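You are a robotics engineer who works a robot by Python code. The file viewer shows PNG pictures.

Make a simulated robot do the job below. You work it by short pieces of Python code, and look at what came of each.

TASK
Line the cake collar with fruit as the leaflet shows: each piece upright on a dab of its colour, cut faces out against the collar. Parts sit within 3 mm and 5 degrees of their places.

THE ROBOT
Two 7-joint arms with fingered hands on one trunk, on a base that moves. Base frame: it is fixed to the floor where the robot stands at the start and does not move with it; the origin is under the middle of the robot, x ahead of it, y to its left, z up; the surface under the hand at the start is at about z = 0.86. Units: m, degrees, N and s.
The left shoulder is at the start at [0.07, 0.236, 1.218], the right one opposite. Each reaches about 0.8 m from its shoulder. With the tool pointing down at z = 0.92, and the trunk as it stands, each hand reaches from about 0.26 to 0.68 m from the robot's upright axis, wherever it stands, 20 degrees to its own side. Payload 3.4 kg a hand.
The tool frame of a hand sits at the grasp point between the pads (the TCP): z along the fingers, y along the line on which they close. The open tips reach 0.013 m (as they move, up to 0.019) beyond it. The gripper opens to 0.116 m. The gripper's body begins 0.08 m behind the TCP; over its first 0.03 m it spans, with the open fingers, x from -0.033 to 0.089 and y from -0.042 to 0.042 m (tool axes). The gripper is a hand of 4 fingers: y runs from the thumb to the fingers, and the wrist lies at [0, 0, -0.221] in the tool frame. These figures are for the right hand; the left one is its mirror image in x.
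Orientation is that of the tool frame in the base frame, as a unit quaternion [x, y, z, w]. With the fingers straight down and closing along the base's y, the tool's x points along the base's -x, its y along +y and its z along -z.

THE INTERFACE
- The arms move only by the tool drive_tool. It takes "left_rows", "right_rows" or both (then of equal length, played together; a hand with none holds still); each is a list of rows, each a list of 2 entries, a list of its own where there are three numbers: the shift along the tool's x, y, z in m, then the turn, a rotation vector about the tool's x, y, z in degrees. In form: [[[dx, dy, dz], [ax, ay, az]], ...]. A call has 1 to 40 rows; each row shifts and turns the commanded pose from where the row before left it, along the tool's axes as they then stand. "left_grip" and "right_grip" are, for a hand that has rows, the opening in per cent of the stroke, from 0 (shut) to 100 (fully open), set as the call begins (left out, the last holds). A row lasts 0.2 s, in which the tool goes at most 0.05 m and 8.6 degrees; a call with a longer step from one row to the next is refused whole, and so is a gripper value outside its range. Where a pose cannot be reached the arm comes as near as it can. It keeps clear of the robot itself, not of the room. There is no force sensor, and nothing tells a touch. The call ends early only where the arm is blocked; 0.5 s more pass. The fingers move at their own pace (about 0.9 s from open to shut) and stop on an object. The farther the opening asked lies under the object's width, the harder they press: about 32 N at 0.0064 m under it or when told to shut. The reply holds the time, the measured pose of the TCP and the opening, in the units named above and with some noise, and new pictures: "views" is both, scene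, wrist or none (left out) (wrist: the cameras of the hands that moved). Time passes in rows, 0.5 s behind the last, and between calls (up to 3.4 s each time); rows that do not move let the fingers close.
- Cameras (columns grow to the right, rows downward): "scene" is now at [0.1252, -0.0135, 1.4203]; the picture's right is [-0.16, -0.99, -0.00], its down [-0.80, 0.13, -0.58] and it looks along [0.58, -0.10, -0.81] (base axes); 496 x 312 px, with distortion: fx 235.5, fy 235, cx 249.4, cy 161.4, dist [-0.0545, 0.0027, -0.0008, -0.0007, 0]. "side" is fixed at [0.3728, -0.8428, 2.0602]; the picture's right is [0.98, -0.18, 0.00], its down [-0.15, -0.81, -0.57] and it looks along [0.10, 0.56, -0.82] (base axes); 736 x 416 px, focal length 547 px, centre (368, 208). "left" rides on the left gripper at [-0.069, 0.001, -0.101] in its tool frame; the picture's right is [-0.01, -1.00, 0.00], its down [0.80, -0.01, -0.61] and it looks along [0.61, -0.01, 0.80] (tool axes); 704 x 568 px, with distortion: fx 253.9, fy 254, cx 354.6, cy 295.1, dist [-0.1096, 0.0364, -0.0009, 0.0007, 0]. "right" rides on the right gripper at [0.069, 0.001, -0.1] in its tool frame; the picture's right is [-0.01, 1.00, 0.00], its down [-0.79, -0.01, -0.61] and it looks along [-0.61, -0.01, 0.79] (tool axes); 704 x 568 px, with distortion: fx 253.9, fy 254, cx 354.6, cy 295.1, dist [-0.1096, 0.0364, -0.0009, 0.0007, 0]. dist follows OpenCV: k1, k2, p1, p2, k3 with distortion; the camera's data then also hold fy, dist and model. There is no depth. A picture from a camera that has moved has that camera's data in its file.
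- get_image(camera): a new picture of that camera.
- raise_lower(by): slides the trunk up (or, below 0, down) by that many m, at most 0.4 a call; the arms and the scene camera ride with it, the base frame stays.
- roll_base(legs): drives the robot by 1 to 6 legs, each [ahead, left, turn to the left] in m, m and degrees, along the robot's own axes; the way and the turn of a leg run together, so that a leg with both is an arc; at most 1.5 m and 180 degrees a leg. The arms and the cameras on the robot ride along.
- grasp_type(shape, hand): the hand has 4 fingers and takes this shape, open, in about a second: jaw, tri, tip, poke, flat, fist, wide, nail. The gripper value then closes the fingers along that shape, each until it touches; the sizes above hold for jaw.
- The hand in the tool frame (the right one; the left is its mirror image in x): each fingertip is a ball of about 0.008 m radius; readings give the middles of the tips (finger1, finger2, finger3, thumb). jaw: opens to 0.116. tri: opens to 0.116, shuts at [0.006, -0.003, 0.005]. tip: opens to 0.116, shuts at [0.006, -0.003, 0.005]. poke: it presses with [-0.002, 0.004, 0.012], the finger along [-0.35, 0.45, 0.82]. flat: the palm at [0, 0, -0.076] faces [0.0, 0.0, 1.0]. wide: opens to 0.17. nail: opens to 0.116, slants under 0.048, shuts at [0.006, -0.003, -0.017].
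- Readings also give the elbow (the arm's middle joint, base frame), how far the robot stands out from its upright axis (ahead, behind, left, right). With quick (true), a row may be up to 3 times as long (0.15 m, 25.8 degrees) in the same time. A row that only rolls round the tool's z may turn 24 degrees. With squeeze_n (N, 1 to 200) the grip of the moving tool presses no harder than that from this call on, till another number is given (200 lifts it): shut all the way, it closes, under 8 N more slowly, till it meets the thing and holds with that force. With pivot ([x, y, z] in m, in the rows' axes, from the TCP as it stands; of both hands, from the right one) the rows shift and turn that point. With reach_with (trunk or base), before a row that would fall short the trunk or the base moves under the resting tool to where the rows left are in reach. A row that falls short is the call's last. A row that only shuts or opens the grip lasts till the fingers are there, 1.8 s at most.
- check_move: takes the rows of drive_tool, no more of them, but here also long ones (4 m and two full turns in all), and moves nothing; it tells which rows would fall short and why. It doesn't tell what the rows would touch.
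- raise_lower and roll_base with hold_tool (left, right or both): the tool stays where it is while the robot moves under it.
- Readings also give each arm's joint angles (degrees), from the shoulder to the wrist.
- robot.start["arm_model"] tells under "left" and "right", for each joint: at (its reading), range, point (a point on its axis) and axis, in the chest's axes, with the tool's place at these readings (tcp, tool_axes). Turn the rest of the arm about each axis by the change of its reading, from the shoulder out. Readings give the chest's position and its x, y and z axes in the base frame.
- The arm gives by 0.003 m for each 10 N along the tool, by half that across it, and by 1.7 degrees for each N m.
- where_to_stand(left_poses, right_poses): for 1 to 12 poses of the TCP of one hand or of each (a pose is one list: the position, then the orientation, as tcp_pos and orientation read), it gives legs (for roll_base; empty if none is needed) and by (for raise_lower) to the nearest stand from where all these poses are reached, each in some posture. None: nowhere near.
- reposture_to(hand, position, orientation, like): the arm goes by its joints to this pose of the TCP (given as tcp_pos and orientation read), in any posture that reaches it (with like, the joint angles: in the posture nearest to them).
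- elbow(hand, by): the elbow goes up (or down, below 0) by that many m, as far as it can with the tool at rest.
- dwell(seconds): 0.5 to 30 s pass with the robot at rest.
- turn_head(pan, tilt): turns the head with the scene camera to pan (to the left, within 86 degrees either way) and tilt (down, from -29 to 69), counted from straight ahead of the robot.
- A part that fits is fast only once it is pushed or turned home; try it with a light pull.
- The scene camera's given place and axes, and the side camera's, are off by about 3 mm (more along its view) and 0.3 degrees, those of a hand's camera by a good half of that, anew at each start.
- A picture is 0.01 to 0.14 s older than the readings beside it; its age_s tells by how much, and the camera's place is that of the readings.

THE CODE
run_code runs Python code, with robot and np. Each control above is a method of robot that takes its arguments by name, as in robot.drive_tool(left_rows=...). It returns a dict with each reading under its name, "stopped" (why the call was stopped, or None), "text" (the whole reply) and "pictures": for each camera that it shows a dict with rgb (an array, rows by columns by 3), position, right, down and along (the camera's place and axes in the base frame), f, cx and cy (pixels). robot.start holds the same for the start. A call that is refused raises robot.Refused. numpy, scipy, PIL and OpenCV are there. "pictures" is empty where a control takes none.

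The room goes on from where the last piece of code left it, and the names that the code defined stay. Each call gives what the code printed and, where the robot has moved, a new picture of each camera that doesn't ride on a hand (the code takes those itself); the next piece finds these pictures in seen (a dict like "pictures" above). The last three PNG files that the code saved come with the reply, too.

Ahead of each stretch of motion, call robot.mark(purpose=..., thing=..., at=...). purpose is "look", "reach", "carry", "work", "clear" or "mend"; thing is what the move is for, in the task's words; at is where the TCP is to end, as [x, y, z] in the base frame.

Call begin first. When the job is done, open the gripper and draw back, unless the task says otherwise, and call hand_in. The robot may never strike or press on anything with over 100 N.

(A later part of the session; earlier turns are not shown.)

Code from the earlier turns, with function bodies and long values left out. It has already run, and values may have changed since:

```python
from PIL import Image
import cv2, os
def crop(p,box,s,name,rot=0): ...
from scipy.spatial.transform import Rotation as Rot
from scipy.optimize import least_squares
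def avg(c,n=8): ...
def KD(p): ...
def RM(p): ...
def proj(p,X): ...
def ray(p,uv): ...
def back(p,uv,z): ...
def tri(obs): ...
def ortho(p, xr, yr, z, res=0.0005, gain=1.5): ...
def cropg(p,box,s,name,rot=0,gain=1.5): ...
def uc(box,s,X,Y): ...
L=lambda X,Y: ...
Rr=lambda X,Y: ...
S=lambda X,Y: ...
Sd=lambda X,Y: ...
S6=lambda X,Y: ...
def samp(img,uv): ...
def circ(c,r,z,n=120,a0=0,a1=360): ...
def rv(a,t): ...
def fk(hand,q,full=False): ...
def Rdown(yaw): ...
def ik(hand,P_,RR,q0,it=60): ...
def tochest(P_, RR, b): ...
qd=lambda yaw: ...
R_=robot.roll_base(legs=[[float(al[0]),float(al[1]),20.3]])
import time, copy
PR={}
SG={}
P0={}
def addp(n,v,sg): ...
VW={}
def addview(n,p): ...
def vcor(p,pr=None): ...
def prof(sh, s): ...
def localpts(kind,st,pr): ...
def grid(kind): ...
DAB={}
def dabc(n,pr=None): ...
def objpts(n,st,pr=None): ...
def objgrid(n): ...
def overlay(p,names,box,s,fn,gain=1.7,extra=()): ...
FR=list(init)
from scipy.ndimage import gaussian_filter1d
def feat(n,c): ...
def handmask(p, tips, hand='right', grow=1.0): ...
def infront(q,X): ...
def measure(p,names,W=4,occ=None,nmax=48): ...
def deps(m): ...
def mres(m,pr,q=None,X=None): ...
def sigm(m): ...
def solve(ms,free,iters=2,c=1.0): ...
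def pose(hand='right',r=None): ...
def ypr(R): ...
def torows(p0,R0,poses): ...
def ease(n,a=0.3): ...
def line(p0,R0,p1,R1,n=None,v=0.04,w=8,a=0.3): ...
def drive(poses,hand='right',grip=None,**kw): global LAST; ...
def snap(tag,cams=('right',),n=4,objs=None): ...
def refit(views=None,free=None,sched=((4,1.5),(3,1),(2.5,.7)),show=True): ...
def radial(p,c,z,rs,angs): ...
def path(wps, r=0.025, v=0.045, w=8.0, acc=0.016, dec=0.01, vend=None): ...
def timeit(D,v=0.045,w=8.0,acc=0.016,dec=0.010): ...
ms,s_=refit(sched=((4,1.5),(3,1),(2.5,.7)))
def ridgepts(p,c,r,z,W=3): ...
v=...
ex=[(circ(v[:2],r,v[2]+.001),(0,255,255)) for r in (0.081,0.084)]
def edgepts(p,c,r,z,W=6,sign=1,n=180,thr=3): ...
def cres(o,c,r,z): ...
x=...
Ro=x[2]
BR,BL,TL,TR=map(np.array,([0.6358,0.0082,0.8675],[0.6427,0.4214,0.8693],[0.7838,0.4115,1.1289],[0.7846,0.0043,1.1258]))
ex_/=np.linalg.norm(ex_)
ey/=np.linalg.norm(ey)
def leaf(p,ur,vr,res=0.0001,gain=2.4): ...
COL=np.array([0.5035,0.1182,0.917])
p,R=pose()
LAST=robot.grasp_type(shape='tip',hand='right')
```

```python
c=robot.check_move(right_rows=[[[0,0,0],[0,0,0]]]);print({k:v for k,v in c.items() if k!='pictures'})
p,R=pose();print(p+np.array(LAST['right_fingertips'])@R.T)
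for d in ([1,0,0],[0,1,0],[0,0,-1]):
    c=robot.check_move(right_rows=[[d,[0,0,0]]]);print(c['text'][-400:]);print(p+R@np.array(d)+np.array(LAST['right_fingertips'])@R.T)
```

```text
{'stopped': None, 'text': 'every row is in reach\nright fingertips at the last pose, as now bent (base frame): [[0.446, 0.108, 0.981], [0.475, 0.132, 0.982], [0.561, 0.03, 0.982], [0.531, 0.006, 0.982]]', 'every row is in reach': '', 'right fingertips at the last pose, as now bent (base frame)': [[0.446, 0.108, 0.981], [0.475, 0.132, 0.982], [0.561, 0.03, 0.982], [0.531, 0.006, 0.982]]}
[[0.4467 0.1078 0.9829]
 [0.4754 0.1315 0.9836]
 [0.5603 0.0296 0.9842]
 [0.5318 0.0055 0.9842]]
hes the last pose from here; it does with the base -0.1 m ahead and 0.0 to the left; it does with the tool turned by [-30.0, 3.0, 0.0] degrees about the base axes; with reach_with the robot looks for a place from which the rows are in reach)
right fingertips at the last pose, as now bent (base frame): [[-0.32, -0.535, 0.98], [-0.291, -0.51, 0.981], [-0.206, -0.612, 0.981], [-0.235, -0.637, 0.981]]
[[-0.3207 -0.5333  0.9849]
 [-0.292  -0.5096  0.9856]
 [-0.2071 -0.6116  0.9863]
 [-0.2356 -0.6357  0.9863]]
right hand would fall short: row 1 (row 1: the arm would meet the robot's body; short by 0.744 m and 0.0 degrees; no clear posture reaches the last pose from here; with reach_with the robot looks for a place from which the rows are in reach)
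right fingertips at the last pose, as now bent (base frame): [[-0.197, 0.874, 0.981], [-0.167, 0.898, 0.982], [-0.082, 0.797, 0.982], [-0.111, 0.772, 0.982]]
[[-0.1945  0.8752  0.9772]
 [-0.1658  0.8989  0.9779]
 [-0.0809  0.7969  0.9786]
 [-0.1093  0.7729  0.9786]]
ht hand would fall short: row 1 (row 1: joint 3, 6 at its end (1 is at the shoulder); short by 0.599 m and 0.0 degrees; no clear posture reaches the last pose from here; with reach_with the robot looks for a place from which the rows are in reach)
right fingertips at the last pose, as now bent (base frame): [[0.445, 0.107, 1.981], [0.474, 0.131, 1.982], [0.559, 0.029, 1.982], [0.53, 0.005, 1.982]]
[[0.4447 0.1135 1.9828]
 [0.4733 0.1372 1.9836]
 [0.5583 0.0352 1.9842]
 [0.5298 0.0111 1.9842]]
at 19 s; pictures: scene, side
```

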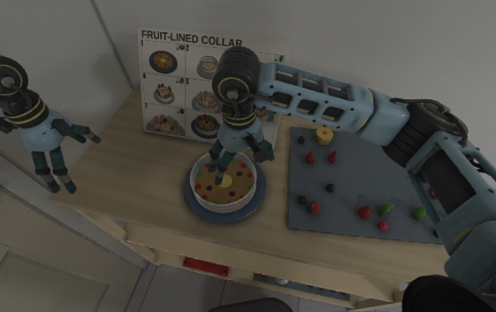

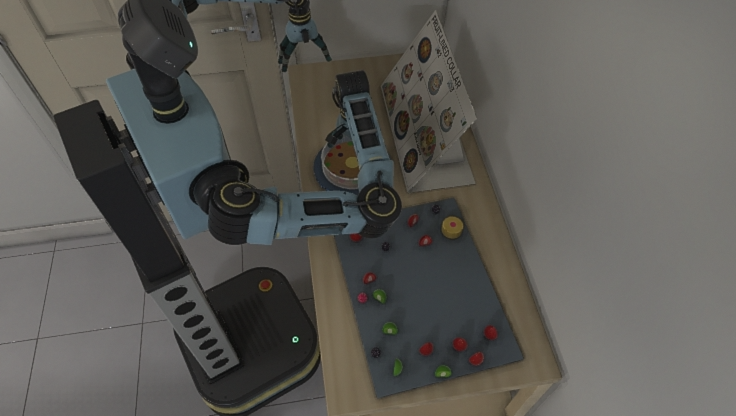

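```python
rng=np.random.default_rng(1)
KEY='right fingertips at the last pose, as now bent (base frame)'
def getcmd(n=14):
    ob=[]
    for i in range(n):
        d=rng.normal(size=3);d*=rng.uniform(.2,1.2)/np.linalg.norm(d);a=rng.normal(size=3);a*=rng.uniform(0,170)/np.linalg.norm(a)
        if i%2: d,a=-ob[-1][0],a
        c=robot.check_move(right_rows=[[[float(x) for x in d],[float(x) for x in a]]]);ob.append((d,a,np.array(c[KEY])))
    p,R=pose()
    def res(x):
        Rc=R@Rot.from_rotvec(x[3:6]).as_matrix();T=x[6:].reshape(4,3)
        return np.concatenate([(x[:3]+Rc@d+T@(Rc@Rot.from_rotvec(a,degrees=True).as_matrix()).T-Y).ravel() for d,a,Y in ob])
    s=least_squares(res,np.r_[p,0,0,0,np.ravel(LAST['right_fingertips'])],x_scale=1e-3)
    return s.x[:3],R@Rot.from_rotvec(s.x[3:6]).as_matrix(),s.x[6:].reshape(4,3),np.std(s.fun)
t0=time.time();a=getcmd();print(a[0],ypr(a[1]),a[2],a[3],time.time()-t0)
CMD=[a[0],a[1]]
def drive(poses,grip=None,quiet=False,**kw):
    global LAST
    a={'right_rows':torows(*CMD,poses)}
    if grip is not None: a['right_grip']=float(grip)
    LAST=robot.drive_tool(**a,**kw);p,R=pose()
    CMD[:]=poses[-1]
    if LAST['stopped']: CMD[:]=getcmd()[:2]
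    if not quiet or LAST['stopped']: print('t',LAST['t'],'n',len(poses),'stop',LAST['stopped'],'p',p,'err mm',np.round((p-CMD[0])*1e3,1),'ypr',ypr(R),'errdeg',np.round(Rot.from_matrix(R@CMD[1].T).as_rotvec(degrees=True),2),'w',LAST['right_gripper_width'],'q',LAST['right_joint angles'])
    return LAST
k=PR['K2'];yaw=np.degrees(k[2])+180
robot.mark(purpose='reach',thing='kiwi half',at=[k[0],k[1],0.955])
pp=path([tuple(CMD),([k[0],k[1]+0.04,0.975],Rdown(yaw)),([k[0],k[1],0.955],Rdown(yaw))],r=0.03)
print(robot.check_move(right_rows=torows(*CMD,pp))['text'])
drive(pp,grip=42);print(LAST['right_fingertips'])
snap('8',('right',),4,FR)
overlay(VW['right8'],FR,(0,0,704,568),2,'a.png',gain=1.5)
cropg(avg('scene',6),(330,60,496,260),6,'b.png',gain=2)
cropg(avg('side',6),(320,220,480,400),6,'c.png',gain=2);
```

```text
[0.5036 0.0686 0.9861] [39.98  0.01 -0.08] [[ 0.0191  0.0672  0.0049]
 [-0.019   0.067   0.0039]
 [-0.0191 -0.066   0.0038]
 [ 0.019  -0.066   0.004 ]] 0.00027695989133096 9.270128726959229
every row is in reach
right fingertips at the last pose, as now bent (base frame): [[0.44, -0.374, 0.95], [0.451, -0.338, 0.951], [0.578, -0.375, 0.951], [0.567, -0.412, 0.951]]
t 22.3 n 14 stop None p [ 0.5107 -0.3747  0.9551] err mm [1.3 0.2 0.1] ypr [73.17 -0.07  0.09] errdeg [-0.07  0.09 -0.24] w 0.0486 q [59.6, 115.1, -75.9, 125.9, -87.8, 71.6, 49.4]
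[[0.019, 0.0328, 0.0036], [-0.0188, 0.0314, 0.0051], [-0.0192, -0.0317, 0.0041], [0.0193, -0.0334, 0.0047]]
at 22 s; pictures: scene, side, a.png, b.png, c.png
```

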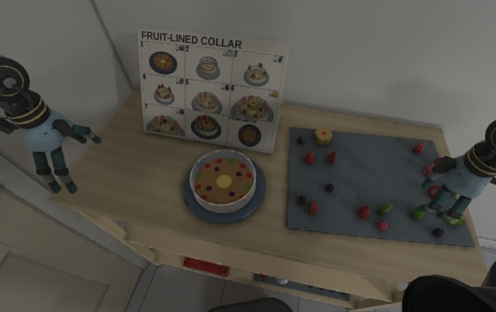

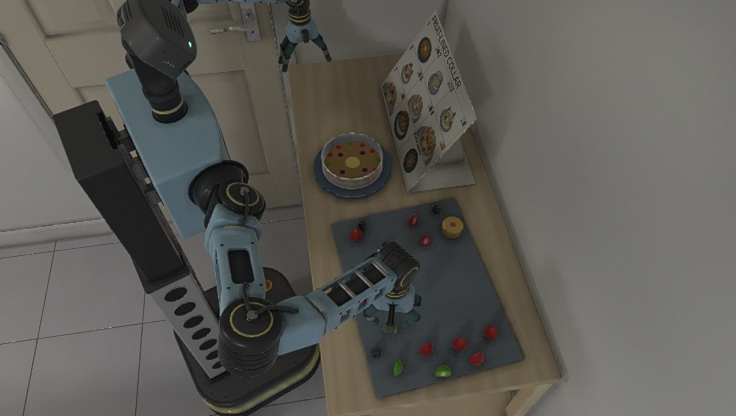

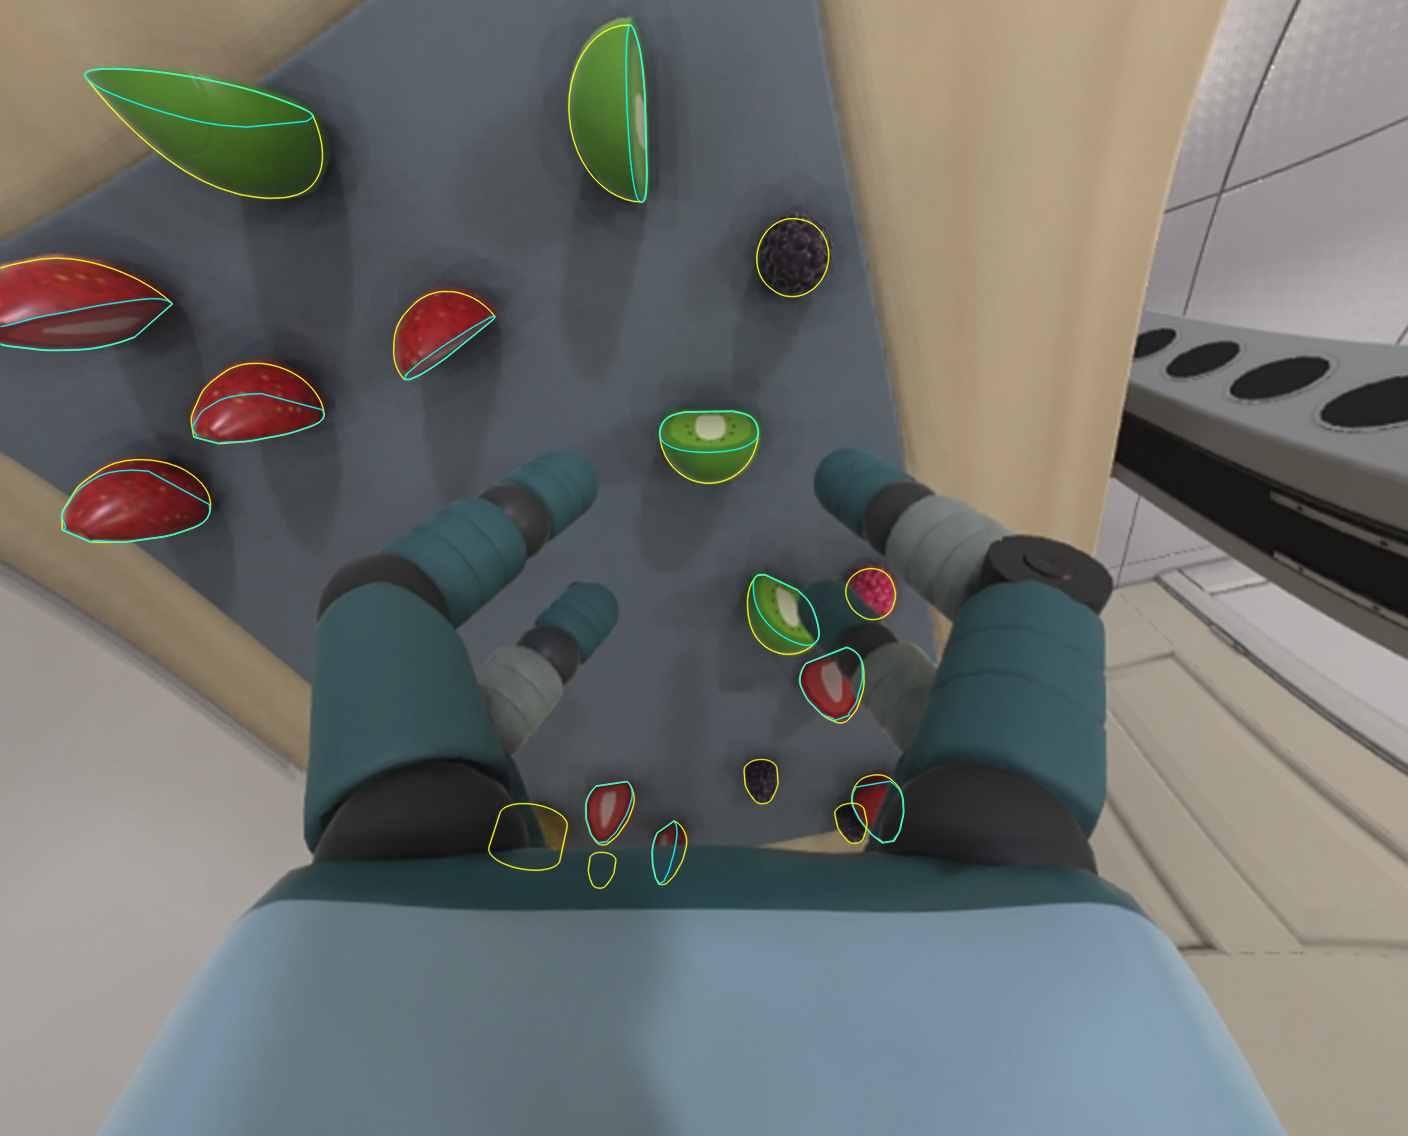

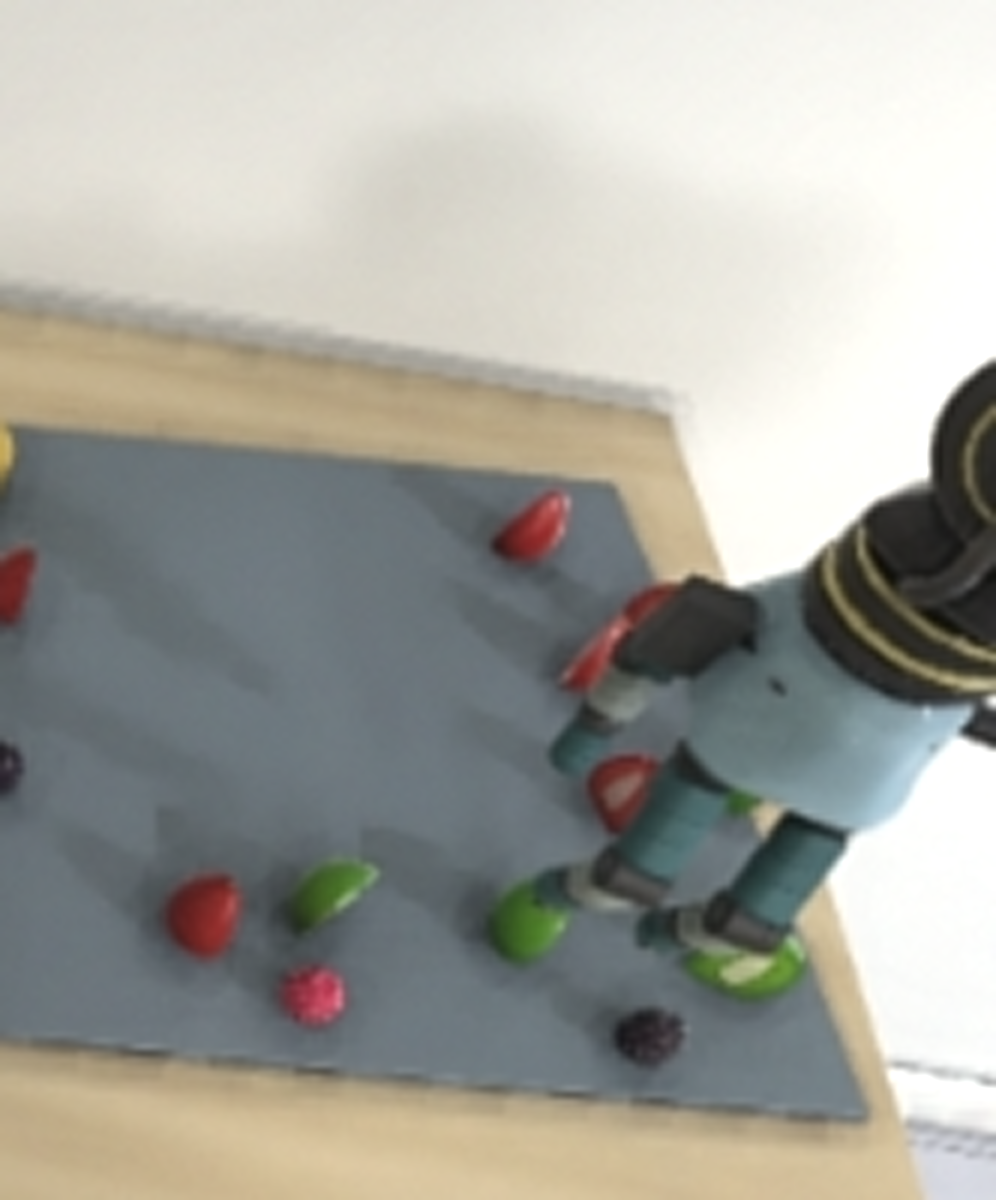

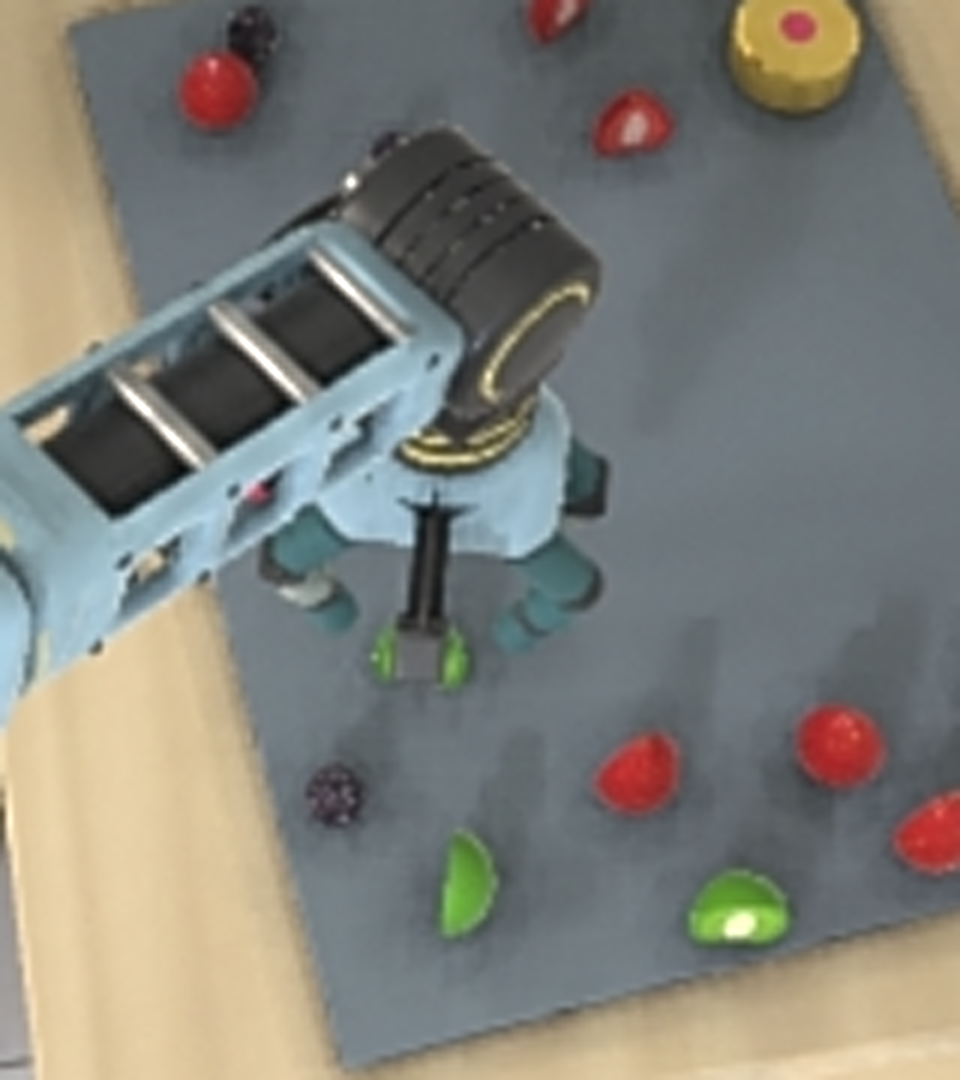

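```python
def tipsnow():
    Y=np.array(robot.check_move(right_rows=[[[0,0,0],[0,0,0]]])[KEY]);return (Y-CMD[0])@CMD[1]
print(tipsnow())
p=avg('right',4);cropg(p,(100,150,604,430),3,'a.png',gain=1.8)
print(p['position'],VW['right8']['position'])
```

```text
[[ 0.0191  0.0323  0.004 ]
 [-0.0195  0.0323  0.005 ]
 [-0.019  -0.0326  0.004 ]
 [ 0.0184 -0.0332  0.005 ]]
[ 0.4909 -0.4404  1.0553] [ 0.4909 -0.4404  1.0553]
at 22 s; pictures: scene, side, a.png
```

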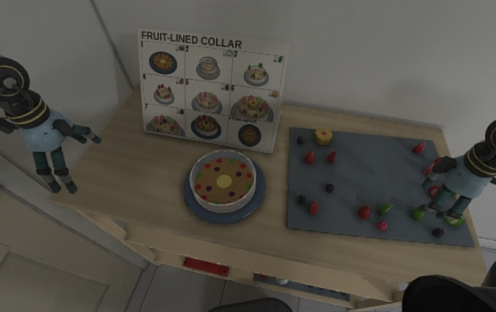

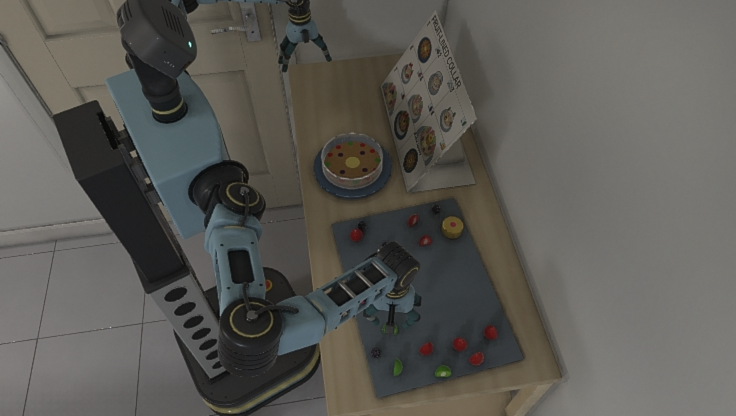

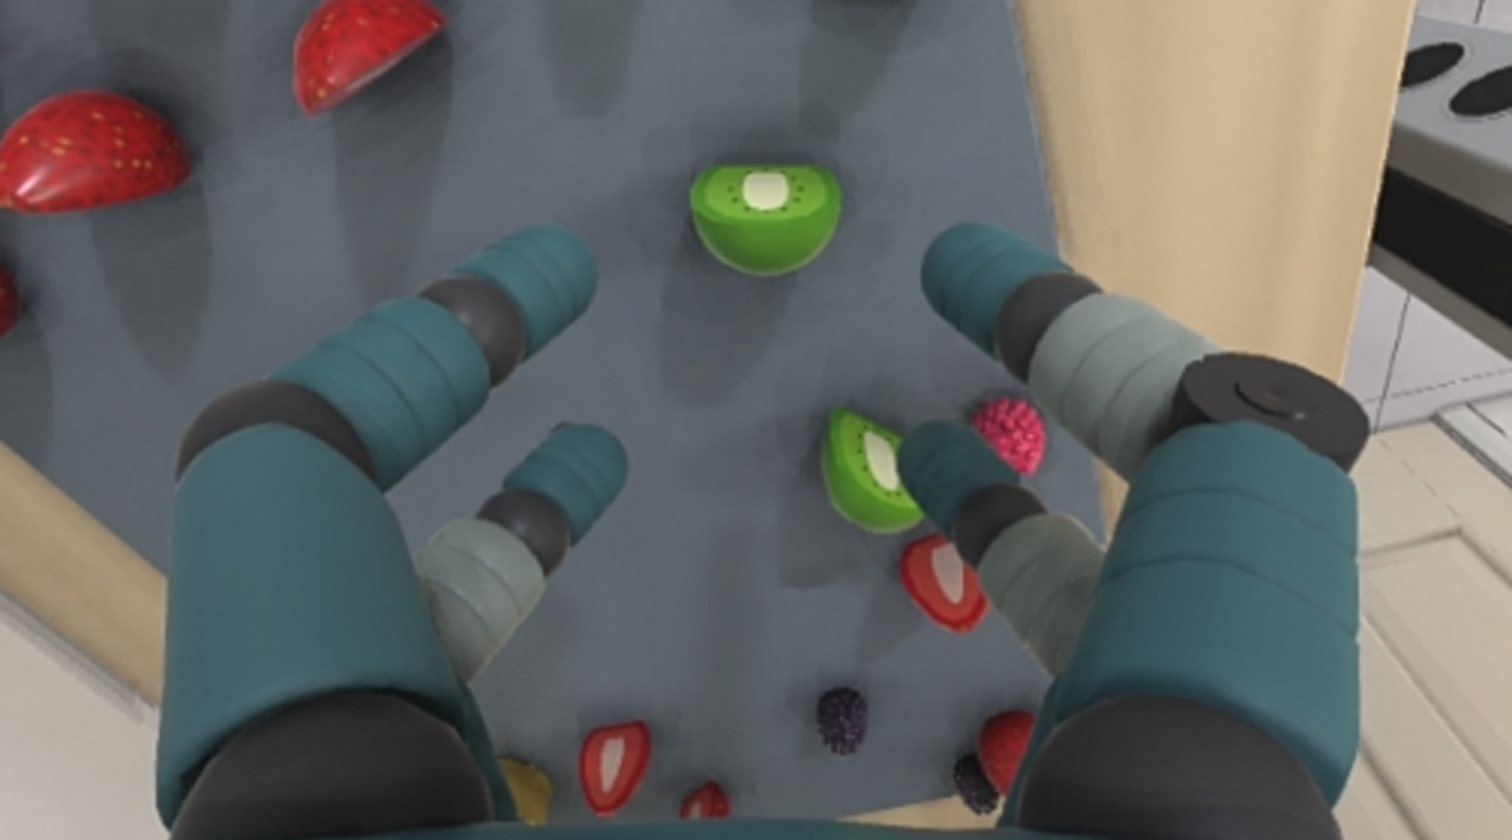

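```python
def handmask(p,tips,hand='right',grow=1.0):
    m=np.zeros(p['rgb'].shape[:2],np.uint8);sx=1 if hand=='right' else -1
    q=toolcam(p) if hand=='right' else None
    if q is None:
        q=dict(p);q['position']=np.array([-.069,.001,-.1005]);q['right']=np.array([-.008,-1,0]);q['down']=np.array([.795,-.007,-.606]);q['along']=np.array([.606,-.005,.795])
    m[418:]=1
    for t in tips:
        t=np.array(t);sg=np.sign(t[1]);b=np.array([0.019*np.sign(t[0]),0.028*sg,-0.075])
        # two-link finger, knuckle outward
        d=t-b;L=np.linalg.norm(d);l1,l2=0.045,0.050;a=(l1*l1-l2*l2+L*L)/(2*L);h=np.sqrt(max(l1*l1-a*a,0));n=np.array([0,d[2],-d[1]])/L*sg
        kn=b+d/L*a+n*h
        for X,r in [(t+(kn-t)*u,0.0088+0.0065*u) for u in np.linspace(0,1,16)]+[(kn+(b-kn)*u,0.0155) for u in np.linspace(0,1,10)]:
            r*=grow;d=X-q['position'];D=np.linalg.norm(d);d/=D;e1=np.cross(d,[0,1,0.1]);e1/=np.linalg.norm(e1);e2=np.cross(d,e1)
            a=np.linspace(0,2*np.pi,16)[:,None]
            cv2.fillConvexPoly(m,np.round(proj(q,X+r*(np.cos(a)*e1+np.sin(a)*e2))).astype(np.int32),1)
    return m
# nominal camera mount in the tool frame, from all views so far
Ms=[(VW[n]['tcp'][1].T@(VW[n]['position']-VW[n]['tcp'][0]),VW[n]['R0']@VW[n]['tcp'][1]) for n in VW if n.startswith('right') and VW[n].get('tcp') is not None]
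print(np.array([m[0] for m in Ms]))
MP=np.mean([m[0] for m in Ms],0);MR=Rot.from_matrix([m[1] for m in Ms]).mean().as_matrix()
print(MP,MR,[np.round(Rot.from_matrix(m[1]@MR.T).magnitude()*57.3,2) for m in Ms])
def toolcam(p):
    q=dict(p);q.pop('R0',None);q['name']='';q['position']=MP;q['right'],q['down'],q['along']=MR
    return vcor(q)
for n in ['right7','right8']: VW[n]['mask']=handmask(VW[n],VW[n]['tips'])
VW['right7']['objs']=list(DAB)+FR;VW['left7']['objs']=[]
ms,s_=refit(sched=((4,1.5),(3,1),(2.5,.7),(2.5,.7)))
for k in ['cam_right','v_right2','v_right3','v_right6','v_right7','v_right8','ztray','cake','caked','shS','shK','shB','shR','shY']: print(k,PR[k],s_[k][:3])
for k in FR: print(k,PR[k][:2],round(np.degrees(PR[k][2]),1),s_[k])
q=toolcam(VW['right8'])
def onplane(q,uv,x):
    d=ray(q,np.array(uv,float));return q['position']+d*(x-q['position'][0])/d[0]
for uv in [(1050,325),(1270,430),(470,330),(275,480)]: print(onplane(q,uc((100,150),3,*uv),0.019))
p=dict(VW['right8']);p['f32']=p['f32']*(1+0.4*p['mask'][...,None])
overlay(p,FR,(0,0,704,450),2.2,'a.png',gain=1.5);
```

```text
[[ 0.0675  0.0007 -0.0998]
 [ 0.069  -0.0002 -0.1016]
 [ 0.069  -0.     -0.1016]
 [ 0.0673  0.0014 -0.0995]
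 [ 0.0695 -0.0006 -0.1012]
 [ 0.069   0.0002 -0.0994]
 [ 0.0688  0.     -0.1001]]
[ 0.0686  0.0002 -0.1005] [[-0.0096  1.     -0.0008]
 [-0.7945 -0.0081 -0.6072]
 [-0.6072 -0.0052  0.7945]] [np.float64(0.13), np.float64(0.06), np.float64(0.12), np.float64(0.17), np.float64(0.14), np.float64(0.15), np.float64(0.03)]
scene0 579 0.19 | side0 605 0.15 | left0 599 0.07 | right0 704 0.1 | scene1 626 0.2 | left1 824 0.1 | right1 949 0.13 | right2 196 0.22 | left2 180 0.11 | scene2 434 0.23 | right3 112 0.2 | right6 653 0.08 | right7 585 0.06 | right8 499 0.21 | 
cam_right [ 0.0016  0.001  -0.0003  0.0016  0.0001 -0.0007] [0.0004 0.0007 0.0009]
v_right2 [-0.0001 -0.0003 -0.0007  0.0009 -0.0009 -0.    ] [0.0003 0.0002 0.0002]
v_right3 [ 0.0004 -0.0003  0.0006  0.0005  0.0009  0.0007] [0.0003 0.0002 0.0002]
v_right6 [ 0.0004  0.0002 -0.     -0.0004  0.0009 -0.0008] [0.0003 0.0003 0.0002]
v_right7 [-0.0001  0.      0.0001  0.0006 -0.0008  0.0006] [0.0003 0.0002 0.0002]
v_right8 [ 0.      0.0001 -0.0001 -0.0004 -0.0004 -0.0014] [0.0003 0.0003 0.0003]
ztray [0.8688] [0.0011]
cake [ 0.5045  0.1176  0.8867 -0.0663] [0.0004 0.0004 0.0012]
caked [0.0689 0.0689 0.044  0.0078 0.0077 0.0199] [0.0001 0.0001 0.0001]
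shS [0.0404 0.9913 0.0118 0.0155 0.0165 0.0154 0.0137 0.0107 0.0082 0.0045 0.0037] [0.0002 0.0049 0.0002]
shK [0.0392 1.0046 0.0087 0.0149 0.0161 0.0168 0.0164 0.0154 0.0123 0.0092 0.0006] [0.0003 0.0059 0.0008]
shB [0.0247 1.     0.0068 0.0105 0.0088 0.01   0.0096 0.0081 0.0064 0.0047 0.0005] [0.0013 0.0001 0.0013]
shR [0.021  1.     0.006  0.0099 0.0106 0.0104 0.0099 0.0086 0.0071 0.0041 0.0005] [0.0018 0.0001 0.0019]
shY [0.0262 0.0253] [0.0003 0.0001]
S1 [ 0.475  -0.1219] 88.3 [0.0004 0.0004 0.0184]
S2 [ 0.6246 -0.096 ] -53.9 [0.0004 0.0004 0.0118]
S3 [ 0.6433 -0.1604] -90.8 [0.0004 0.0004 0.013 ]
S4 [ 0.485 -0.238] -77.4 [0.0004 0.0004 0.0129]
S5 [ 0.5805 -0.442 ] 102.8 [0.0005 0.0004 0.0084]
S6 [ 0.6523 -0.4446] 54.7 [0.0005 0.0005 0.0049]
S7 [ 0.6833 -0.483 ] 98.5 [0.0005 0.0005 0.0071]
S8 [ 0.7267 -0.4292] 30.0 [0.0005 0.0005 0.0137]
K1 [ 0.5047 -0.2929] -136.9 [0.0004 0.0004 0.0099]
K2 [ 0.5094 -0.3753] -107.2 [0.0004 0.0004 0.0089]
K3 [ 0.508  -0.4689] 161.3 [0.0005 0.0005 0.0064]
K4 [ 0.6015 -0.492 ] -100.9 [0.0005 0.0005 0.0059]
B1 [ 0.4949 -0.0871] 0.0 [0.0004 0.0004 0.0001]
B2 [ 0.543  -0.1593] -0.0 [0.0004 0.0004 0.0001]
B3 [ 0.6954 -0.0708] 0.0 [0.0005 0.0006 0.0001]
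B4 [ 0.4676 -0.4236] -0.0 [0.0005 0.0004 0.0001]
R [ 0.4612 -0.2875] 0.0 [0.0004 0.0004 0.0001]
Y [ 0.7215 -0.1375] 0.0 [0.0005 0.0004 0.0001]
[ 0.019   0.0393 -0.0132]
[ 0.019   0.0573 -0.0367]
[ 0.019  -0.038  -0.0132]
[ 0.019  -0.0494 -0.044 ]
at 22 s; pictures: a.png
```

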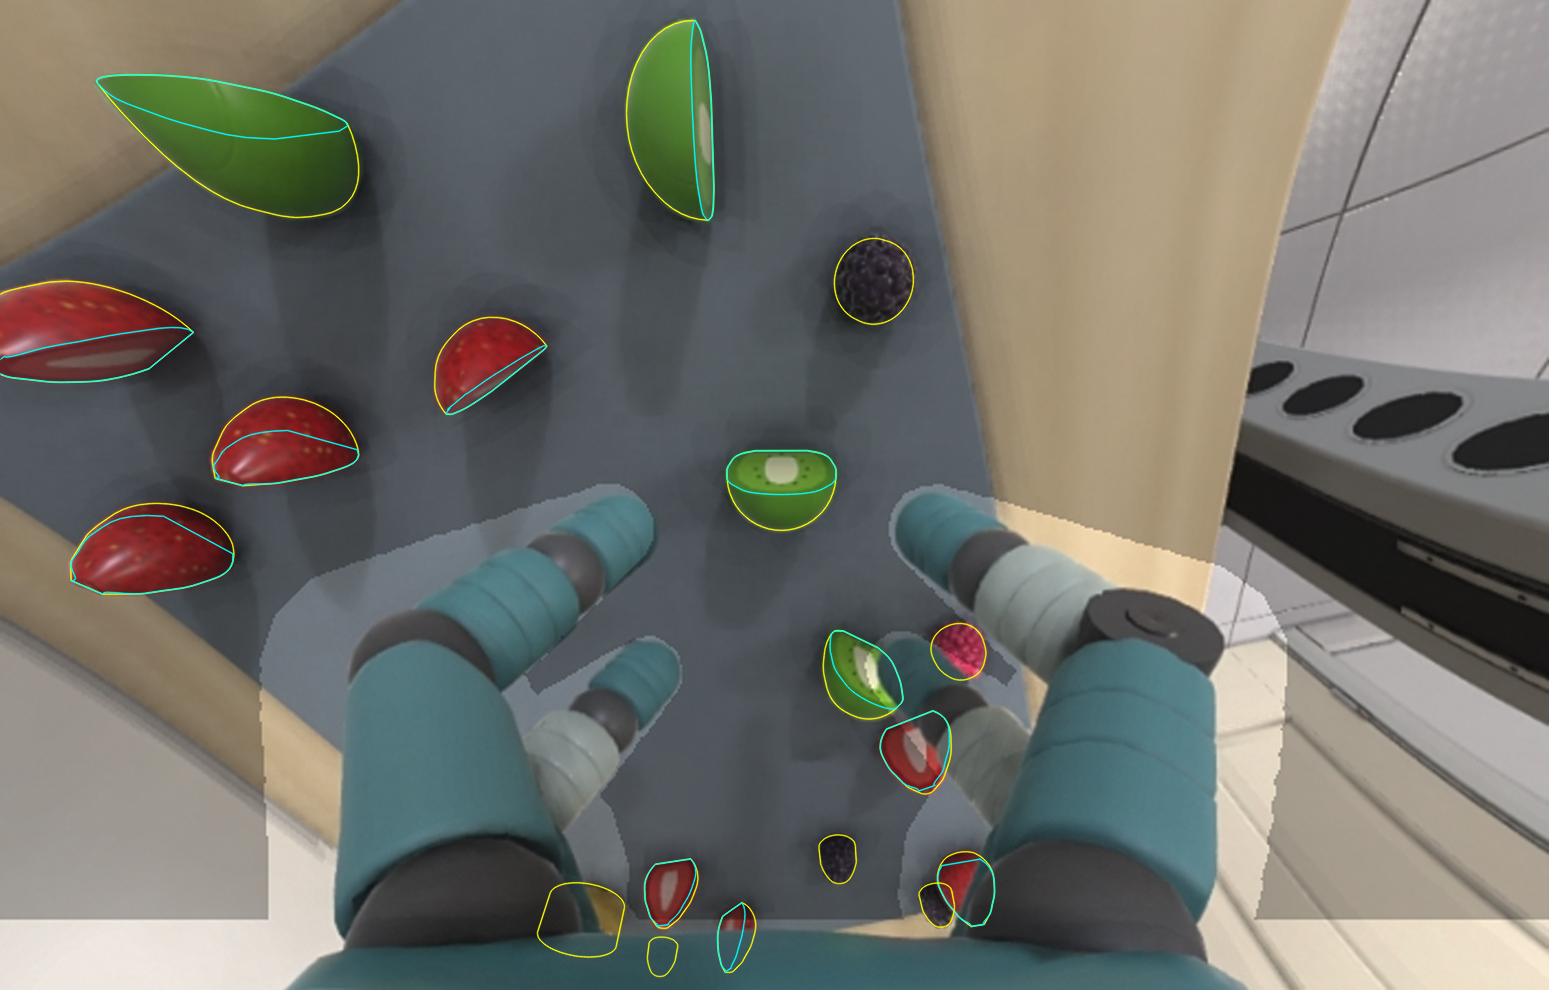

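```python
from scipy.spatial import cKDTree
from scipy.optimize import brentq
def tipfit(p,tips):
    # offsets of the seen fingertip balls (y, z at x fixed) in the tool frame
    q=toolcam(p);img=p['f32'];out=[]
    for t in tips:
        t=np.array(t,float);t[0]=0.019*np.sign(t[0]);sg=np.sign(t[1])
        for it in range(3):
            d=t-q['position'];D=np.linalg.norm(d);d/=D;f=np.array([0,-sg*.4,.92]);e1=f-d*(f@d);e1/=np.linalg.norm(e1);e2=np.cross(d,e1)
            a=np.radians(np.linspace(-85,85,25))[:,None];E=np.cos(a)*e1+np.sin(a)*e2
            u=proj(q,t+0.00802*E);nn=proj(q,t+0.009*E)-u;nn/=np.linalg.norm(nn,axis=1,keepdims=True)
            ts=np.arange(-5,5.01,.25);pp=u[:,None]+nn[:,None]*ts[None,:,None]
            col=np.stack([samp(img[...,k],pp) for k in range(3)],-1)
            g=np.linalg.norm(gaussian_filter1d(col,3,axis=1,order=1),axis=-1);g[:,:6]=0;g[:,-6:]=0;j=g.argmax(1)
            uv=u+nn*ts[j][:,None]
            s=least_squares(lambda x:((proj(q,t+[0,x[0],x[1]]+0.00802*E)-uv)*nn).sum(1),[0,0],loss='cauchy',f_scale=.4,x_scale=1e-3);t=t+[0,s.x[0],s.x[1]]
        out.append(t)
    return np.array(out)
for n in ['right1','right3','right7','right8']:
    tp=VW[n].get('tips',np.array(R_['right_fingertips']));f=tipfit(VW[n],tp);print(n,np.round(f[:,1:]*1e3,1).tolist(),'read',np.round(tp[:,1:]*1e3,1).tolist())
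def cloud(kind):
    s=np.linspace(0,1,160);t=np.linspace(0,np.pi,120);st=np.array(np.meshgrid(s,t)).reshape(2,-1).T
    X=localpts(kind,st,PR);X[:,0]-=X[:,0].max()
    F=np.concatenate([localpts(kind,np.c_[s,0*s],PR)*[0,u,1] for u in np.linspace(-1,1,60)])
    return np.r_[X,F]
CL={k:cloud(k) for k in 'SK'};TR_={k:cKDTree(CL[k]) for k in CL}
def pinch(kind,zb,dl):
    y=brentq(lambda y:TR_[kind].query([-dl,y,zb])[0]-0.008,prof(PR['sh'+kind],min(1,zb/PR['sh'+kind][0])),0.04)
    c=CL[kind][TR_[kind].query([-dl,y,zb])[1]];n=(np.array([-dl,y,zb])-c)/0.008
    return y,np.degrees(np.arccos(n[1])),c
def clear(kind,zb,dl,y,u0=0.0772):
    inc=np.radians(21+(0.032-y)*600);s=np.linspace(0,0.03,16);Pp=np.c_[u0-dl+0*s,y+s*np.sin(inc),zb+s*np.cos(inc)];rad=0.008+np.clip(s-.015,0,1)*.15
    r=np.hypot(Pp[:,0],Pp[:,1]);dc=(np.hypot(np.clip(0.0803-r,0,1),np.clip(Pp[:,2]-0.030,0,1))-rad).min()
    Q=Pp@rv([0,0,1],np.radians(30))-[0.0772,0,0]
    return dc,(TR_['K'].query(Q)[0]-rad).min(),(TR_['S'].query(Q)[0]-rad).min()
for kind,zs,dls in [('K',(26,29,31,33,35),(7,9,10,11,12)),('S',(33,35,36,37,38),(1,2,3,4,5,6))]:
    for zb in zs:
        o=[]
        for dl in dls:
            y,fa,c=pinch(kind,zb/1e3,dl/1e3);cl=clear(kind,zb/1e3,dl/1e3,y+0.0015)
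            o.append(f"d{dl}: y{y*1e3:.1f} f{fa:.0f} c{cl[0]*1e3:.1f}"+(f" k{cl[1]*1e3:.1f}" if kind=='S' else ''))
        print(kind,zb,' | '.join(o))
```

```text
right1 [[65.2, 2.1], [66.1, 4.0], [-65.2, 4.3], [-64.2, 2.1]] read [[66.2, 5.0], [65.5, 4.8], [-66.1, 4.5], [-66.4, 5.0]]
right3 [[62.4, 2.5], [63.3, 4.3], [-62.6, 4.6], [-62.4, 3.0]] read [[63.0, 5.1], [63.1, 5.0], [-63.3, 5.0], [-64.5, 5.7]]
right7 [[66.1, 1.6], [67.0, 3.6], [-66.2, 3.8], [-65.1, 2.0]] read [[66.9, 4.9], [66.7, 4.1], [-66.0, 4.2], [-66.2, 4.3]]
right8 [[32.6, 2.1], [32.7, 4.2], [-31.8, 4.0], [-31.7, 1.8]] read [[32.8, 3.6], [31.4, 5.1], [-31.7, 4.1], [-33.4, 4.7]]
K 26 d7: y23.2 f17 c-2.8 | d9: y22.5 f23 c-0.8 | d10: y22.1 f25 c0.3 | d11: y21.6 f27 c1.4 | d12: y21.0 f29 c2.5
K 29 d7: y22.8 f21 c-2.2 | d9: y22.0 f24 c-0.1 | d10: y21.6 f28 c1.0 | d11: y21.1 f30 c2.1 | d12: y20.6 f32 c3.2
K 31 d7: y22.2 f23 c-1.7 | d9: y21.5 f28 c0.4 | d10: y21.1 f30 c1.5 | d11: y20.5 f32 c2.6 | d12: y20.0 f36 c3.7
K 33 d7: y21.4 f30 c-0.9 | d9: y20.7 f33 c1.1 | d10: y20.2 f37 c2.1 | d11: y19.7 f38 c3.2 | d12: y19.1 f40 c4.3
K 35 d7: y20.3 f35 c0.4 | d9: y19.5 f40 c2.2 | d10: y19.0 f41 c3.2 | d11: y18.4 f43 c4.2 | d12: y17.8 f46 c5.3
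S 33 d1: y18.3 f28 c-4.6 k-1.3 | d2: y18.2 f29 c-4.1 k-1.7 | d3: y18.0 f30 c-3.3 k-1.9 | d4: y17.8 f31 c-2.5 k-2.0 | d5: y17.6 f32 c-1.6 k-2.0 | d6: y17.3 f33 c-0.7 k-2.0
S 35 d1: y17.3 f24 c-2.7 k0.4 | d2: y17.2 f25 c-2.3 k0.1 | d3: y17.1 f25 c-1.7 k-0.1 | d4: y16.9 f27 c-1.1 k-0.2 | d5: y16.6 f29 c-0.3 k-0.2 | d6: y16.3 f32 c0.5 k-0.2
S 36 d1: y16.9 f24 c-1.7 k1.2 | d2: y16.8 f25 c-1.3 k0.9 | d3: y16.6 f26 c-0.8 k0.8 | d4: y16.4 f27 c-0.2 k0.7 | d5: y16.2 f30 c0.5 k0.7 | d6: y15.8 f31 c1.2 k0.8
S 37 d1: y16.4 f28 c-0.7 k2.1 | d2: y16.3 f28 c-0.4 k1.9 | d3: y16.2 f29 c0.1 k1.7 | d4: y15.9 f31 c0.6 k1.6 | d5: y15.7 f32 c1.3 k1.6 | d6: y15.3 f35 c2.0 k1.7
S 38 d1: y15.9 f30 c0.3 k3.1 | d2: y15.8 f30 c0.6 k2.9 | d3: y15.6 f32 c1.0 k2.7 | d4: y15.4 f32 c1.5 k2.6 | d5: y15.1 f35 c2.1 k2.6 | d6: y14.7 f36 c2.8 k2.8
at 22 s; pictures: none, as the robot has not moved
```

```python
REF={}
_obj0=objpts
def Tof(n,pr=None):
    pr=pr or PR;v=pr[n];Rz=rv([0,0,1],v[2])
    if len(v)==3: return np.array([v[0],v[1],pr['ztray'][0]]),Rz
    R=Rz@Rot.from_rotvec([v[4],v[5],0]).as_matrix();ref=REF.get(n,np.zeros(3))
    return np.array([v[0],v[1],v[3]])+Rz@ref-R@ref,R
def objpts(n,st,pr=None):
    pr=pr or PR
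    if n[0]=='d' or n=='collar': return _obj0(n,st,pr)
    t,R=Tof(n,pr);return localpts(n[0],st,pr)@R.T+t
_feat0=feat
def feat(n,c):
    if n[0] in 'SR': return (c[...,0]-1.4*c[...,1])/60
    return _feat0(n,c)
def addview(n,p):
    VW[n]=p; p['name']=n; p['R0']=RM(p)
    addp('v_'+n,np.zeros(6),[1e-6]*6 if p['cam']=='side' else [.0006]*3+[np.radians(.1)]*3)
for k in PR:
    if k.startswith('v_') and 'side' not in k: SG[k][:]=[.0006]*3+[np.radians(.1)]*3
def vtcp(n):
    q=vcor(VW[n]);t=toolcam(VW[n]);R=RM(q).T@RM(t);return q['position']-R@t['position'],R
ONTRAY=list(FR);ONCAKE=[]
def fingerpts(p,R,y,pairs=(1,-1)):
    o=[];inc=np.radians(np.clip(21+(0.032-y)*600,-5,40));s=np.linspace(0,0.05,26);rad=0.008+np.clip(s-.015,0,1)*.15
    for sx in pairs:
        for sy in (1,-1): o.append(np.c_[p+np.c_[0*s+.019*sx,sy*(y+s*np.sin(inc)),.0045-s*np.cos(inc)]@R.T,rad])
    return np.concatenate(o)
def clearance(p,R,y,skip=(),yidle=None):
    F=np.concatenate([fingerpts(p,R,y)]+[fingerpts(p,R,yy,(-1,)) for yy in np.linspace(.008,y,4)]);out={}
    for n in ONTRAY+ONCAKE:
        if n in skip or np.linalg.norm(PR[n][:2]-p[:2])>.12: continue
        st=objgrid(n)
        if n[0]=='Y': st=np.array(np.meshgrid(np.linspace(0,1,10),np.linspace(0,6.28,80))).reshape(2,-1).T
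        X=objpts(n,st)
        if n[0] in 'SK': t,Rr=Tof(n);X=CL[n[0]][::7]+[PR['sh'+n[0]][1]*PR['sh'+n[0]][2:].max()/2,0,0];X=X@Rr.T+t
        out[n]=(cKDTree(X).query(F[:,:3])[0]-F[:,3]).min()
    r=np.linalg.norm(F[:,:2]-COL[:2],axis=1)
    out['collar']=(np.hypot(np.clip(np.abs(r-.082)-.0015,0,1),np.clip(F[:,2]-COL[2],0,1))-F[:,3]).min()
    out['leaf']=((F[:,:3]-BR)@np.cross(ex_,ey)-F[:,3]+np.where(F[:,1]<-0.01,1,0)).min()
    return {k:round(float(v)*1e3,1) for k,v in sorted(out.items(),key=lambda kv:kv[1]) if v<.02}
BALL=np.array([0.019,0,0.0045])
GR={'K':(0.027,0.011),'S':(0.0375,0.004)}
def halfT(kind): return PR['sh'+kind][1]*PR['sh'+kind][2:].max()/2
def pinchpt(kind): return np.array([halfT(kind)-GR[kind][1],0,GR[kind][0]])
def grasp_pose(n,flip):
    t,Rp=Tof(n);R=Rdown(np.degrees(PR[n][2])+180*flip);return t+Rp@pinchpt(n[0])-R@BALL,R
def look(tag,objs,free=(),cams=('right',),n=3,sched=((5,2),(3,1),(2.5,.7))):
    snap(tag,cams,n,objs);nm=cams[0]+tag
    ms,s_=refit([nm],['v_'+nm]+list(free),sched,show=False)
    r=np.concatenate([m['r'] for m in ms]);pv,Rv=vtcp(nm)
    print(nm,'n',len(r),'med',round(float(np.median(np.abs(r))),2),'seen tcp',pv,'-cmd mm',np.round((pv-CMD[0])*1e3,1),'deg',np.round(Rot.from_matrix(Rv@CMD[1].T).as_rotvec(degrees=True),2))
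    return nm
def aim(p,R,pv,Rv,rot=True):
    # command that should bring the seen pose to (p,R)
    return p-(pv-CMD[0]),((Rv@CMD[1].T).T@R if rot else R)
pg,Rg=grasp_pose('K2',1);print(pg,ypr(Rg),clearance(pg,Rg,0.028))
pv,Rv=vtcp('right8');print(pv-CMD[0],ypr(Rv))
pc,Rc=aim(pg,Rg,pv,Rv,False)
robot.mark(purpose='reach',thing='kiwi half',at=list(pg))
drive(path([tuple(CMD),(pc+[0,0,0.025],Rc),(pc,Rc)],r=.012,acc=.012,dec=.006),grip=35)
nm=look('9',ONTRAY);pv,Rv=vtcp(nm);print('off (tool) mm',np.round(Rg.T@(pv-pg)*1e3,1),Rot.from_matrix(Rg.T@Rv).as_rotvec(degrees=True),LAST['right_fingertips'])
def ballsov(nm,tips=None):
    pv,Rv=vtcp(nm);q=vcor(VW[nm]);o=[]
    for t in (VW[nm]['tips'] if tips is None else tips):
        X=pv+Rv@np.array(t);d=X-q['position'];d/=np.linalg.norm(d);e1=np.cross(d,[0,1,.1]);e1/=np.linalg.norm(e1);a=np.linspace(0,6.283,40)[:,None]
        o.append((X+.008*(np.cos(a)*e1+np.sin(a)*np.cross(d,e1)),(255,0,255)))
    return o
overlay(VW[nm],ONTRAY,(230,140,480,340),5,'a.png',gain=1.7,extra=ballsov(nm));
```

```text
[ 0.5158 -0.3547  0.9003] [72.8  0.   0. ] {'K2': 5.9, 'K1': 13.6}
[ 0.0015 -0.     -0.0001] [73.21  0.02  0.08]
t 24.0 n 6 stop None p [ 0.514  -0.3551  0.9012] err mm [-0.3 -0.4  0.9] ypr [72.75 -0.14  0.18] errdeg [-0.14  0.18 -0.05] w 0.0405 q [54.8, 108.1, -80.4, 124.4, -95.1, 64.2, 56.2]
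right9 n 191 med 0.3 seen tcp [ 0.5139 -0.3552  0.9006] -cmd mm [-0.3 -0.5  0.2] deg [-0.08 -0.15 -0.05]
off (tool) mm [ 1.   1.7 -0.3] [0.1674 0.0362 0.0507] [[0.0186, 0.028, 0.0045], [-0.0192, 0.0286, 0.0057], [-0.0195, -0.0281, 0.0047], [0.0197, -0.0277, 0.0037]]
at 24 s; pictures: scene, side, a.png
```

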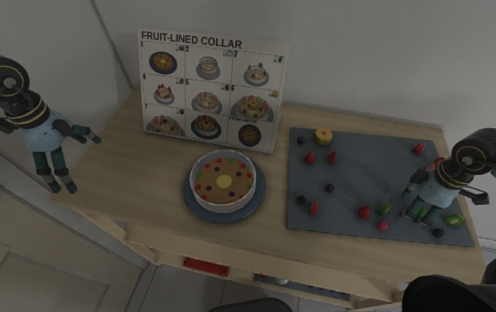

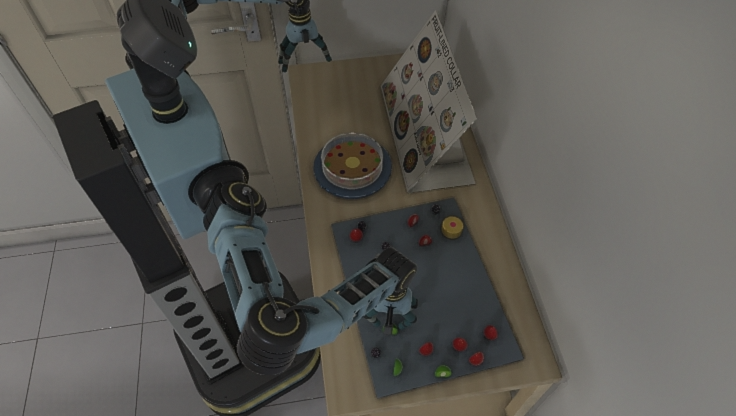

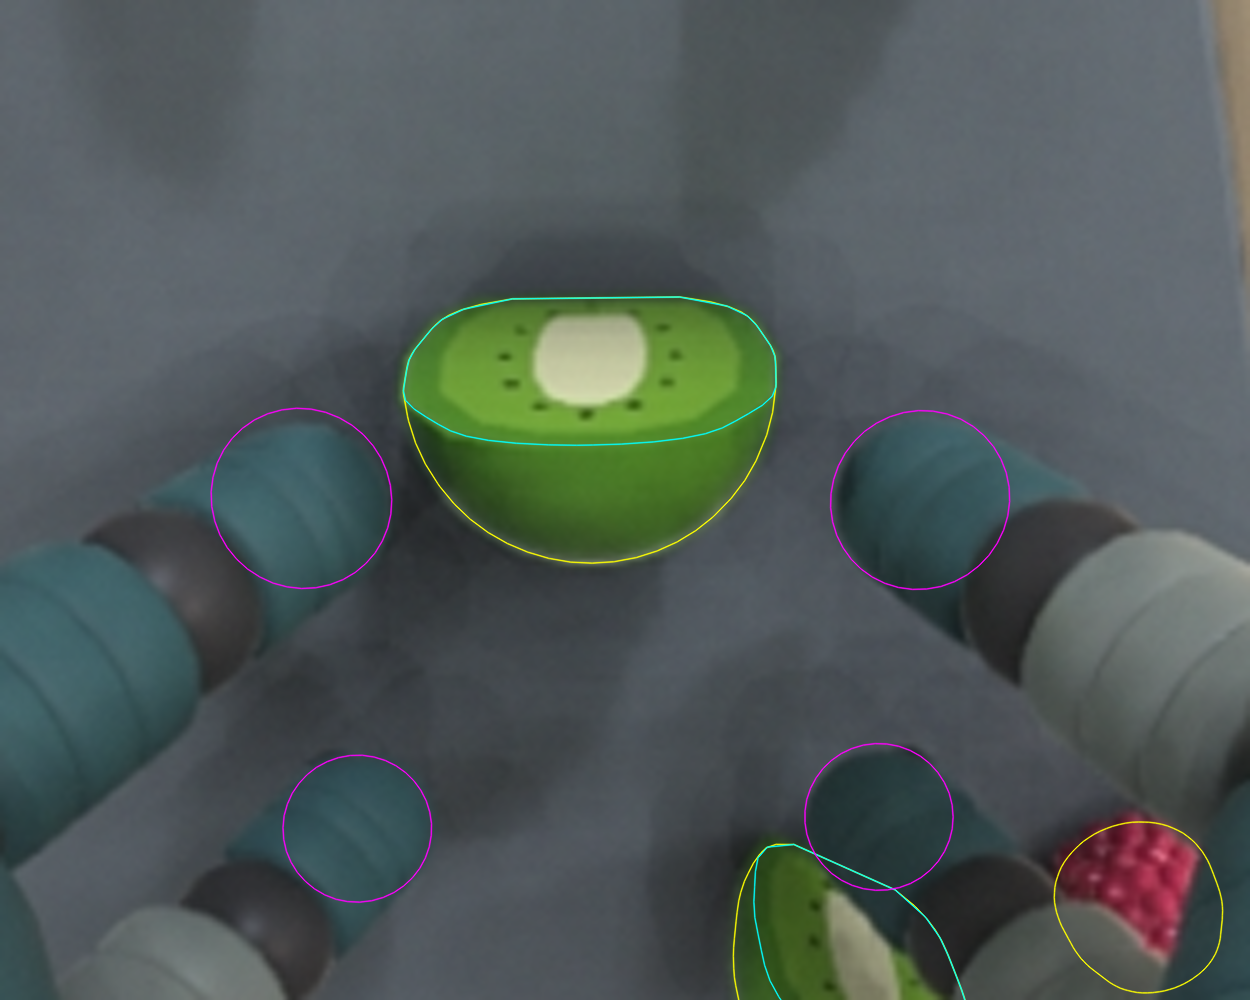

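```python
pc,Rc=aim(pg,Rg,pv,Rv,False)
drive([(pc,Rc)])
nm=look('10',ONTRAY);pv,Rv=vtcp(nm);off=Rg.T@(pv-pg)*1e3;print('off (tool) mm',np.round(off,1),Rot.from_matrix(Rg.T@Rv).as_rotvec(degrees=True))
if np.abs(off).max()<0.9:
    drive([tuple(CMD)],grip=0,squeeze_n=3);print(LAST['right_fingertips'])
    nm=look('11',[k for k in ONTRAY if k!='K2'])
overlay(VW[nm],ONTRAY,(230,140,480,340),5,'a.png',gain=1.7,extra=ballsov(nm));
```

```text
t 24.5 n 1 stop None p [ 0.515  -0.3546  0.9009] err mm [-1.1 -0.3  0.9] ypr [72.91 -0.14  0.18] errdeg [-0.14  0.18  0.11] w 0.0405 q [54.8, 107.8, -80.2, 124.0, -94.9, 64.5, 56.0]
right10 n 190 med 0.32 seen tcp [ 0.5156 -0.3549  0.9008] -cmd mm [-0.6 -0.6  0.8] deg [-0.03 -0.13 -0.04]
off (tool) mm [ 0.2  0.2 -0.5] [ 0.1378 -0.0067  0.0357]
t 26.0 n 1 stop None p [ 0.5151 -0.3547  0.901 ] err mm [-1.  -0.4  1. ] ypr [72.91 -0.14  0.18] errdeg [-0.14  0.18  0.11] w 0.018 q [54.8, 107.8, -80.2, 124.0, -95.0, 64.5, 56.1]
[[0.0194, 0.0195, 0.0047], [-0.0191, 0.0097, 0.005], [-0.019, -0.0095, 0.0047], [0.0192, -0.0214, 0.0047]]
right11 n 122 med 0.45 seen tcp [ 0.5156 -0.3549  0.9011] -cmd mm [-0.5 -0.7  1.1] deg [-0.02 -0.14 -0.04]
at 26 s; pictures: scene, side, a.png
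```

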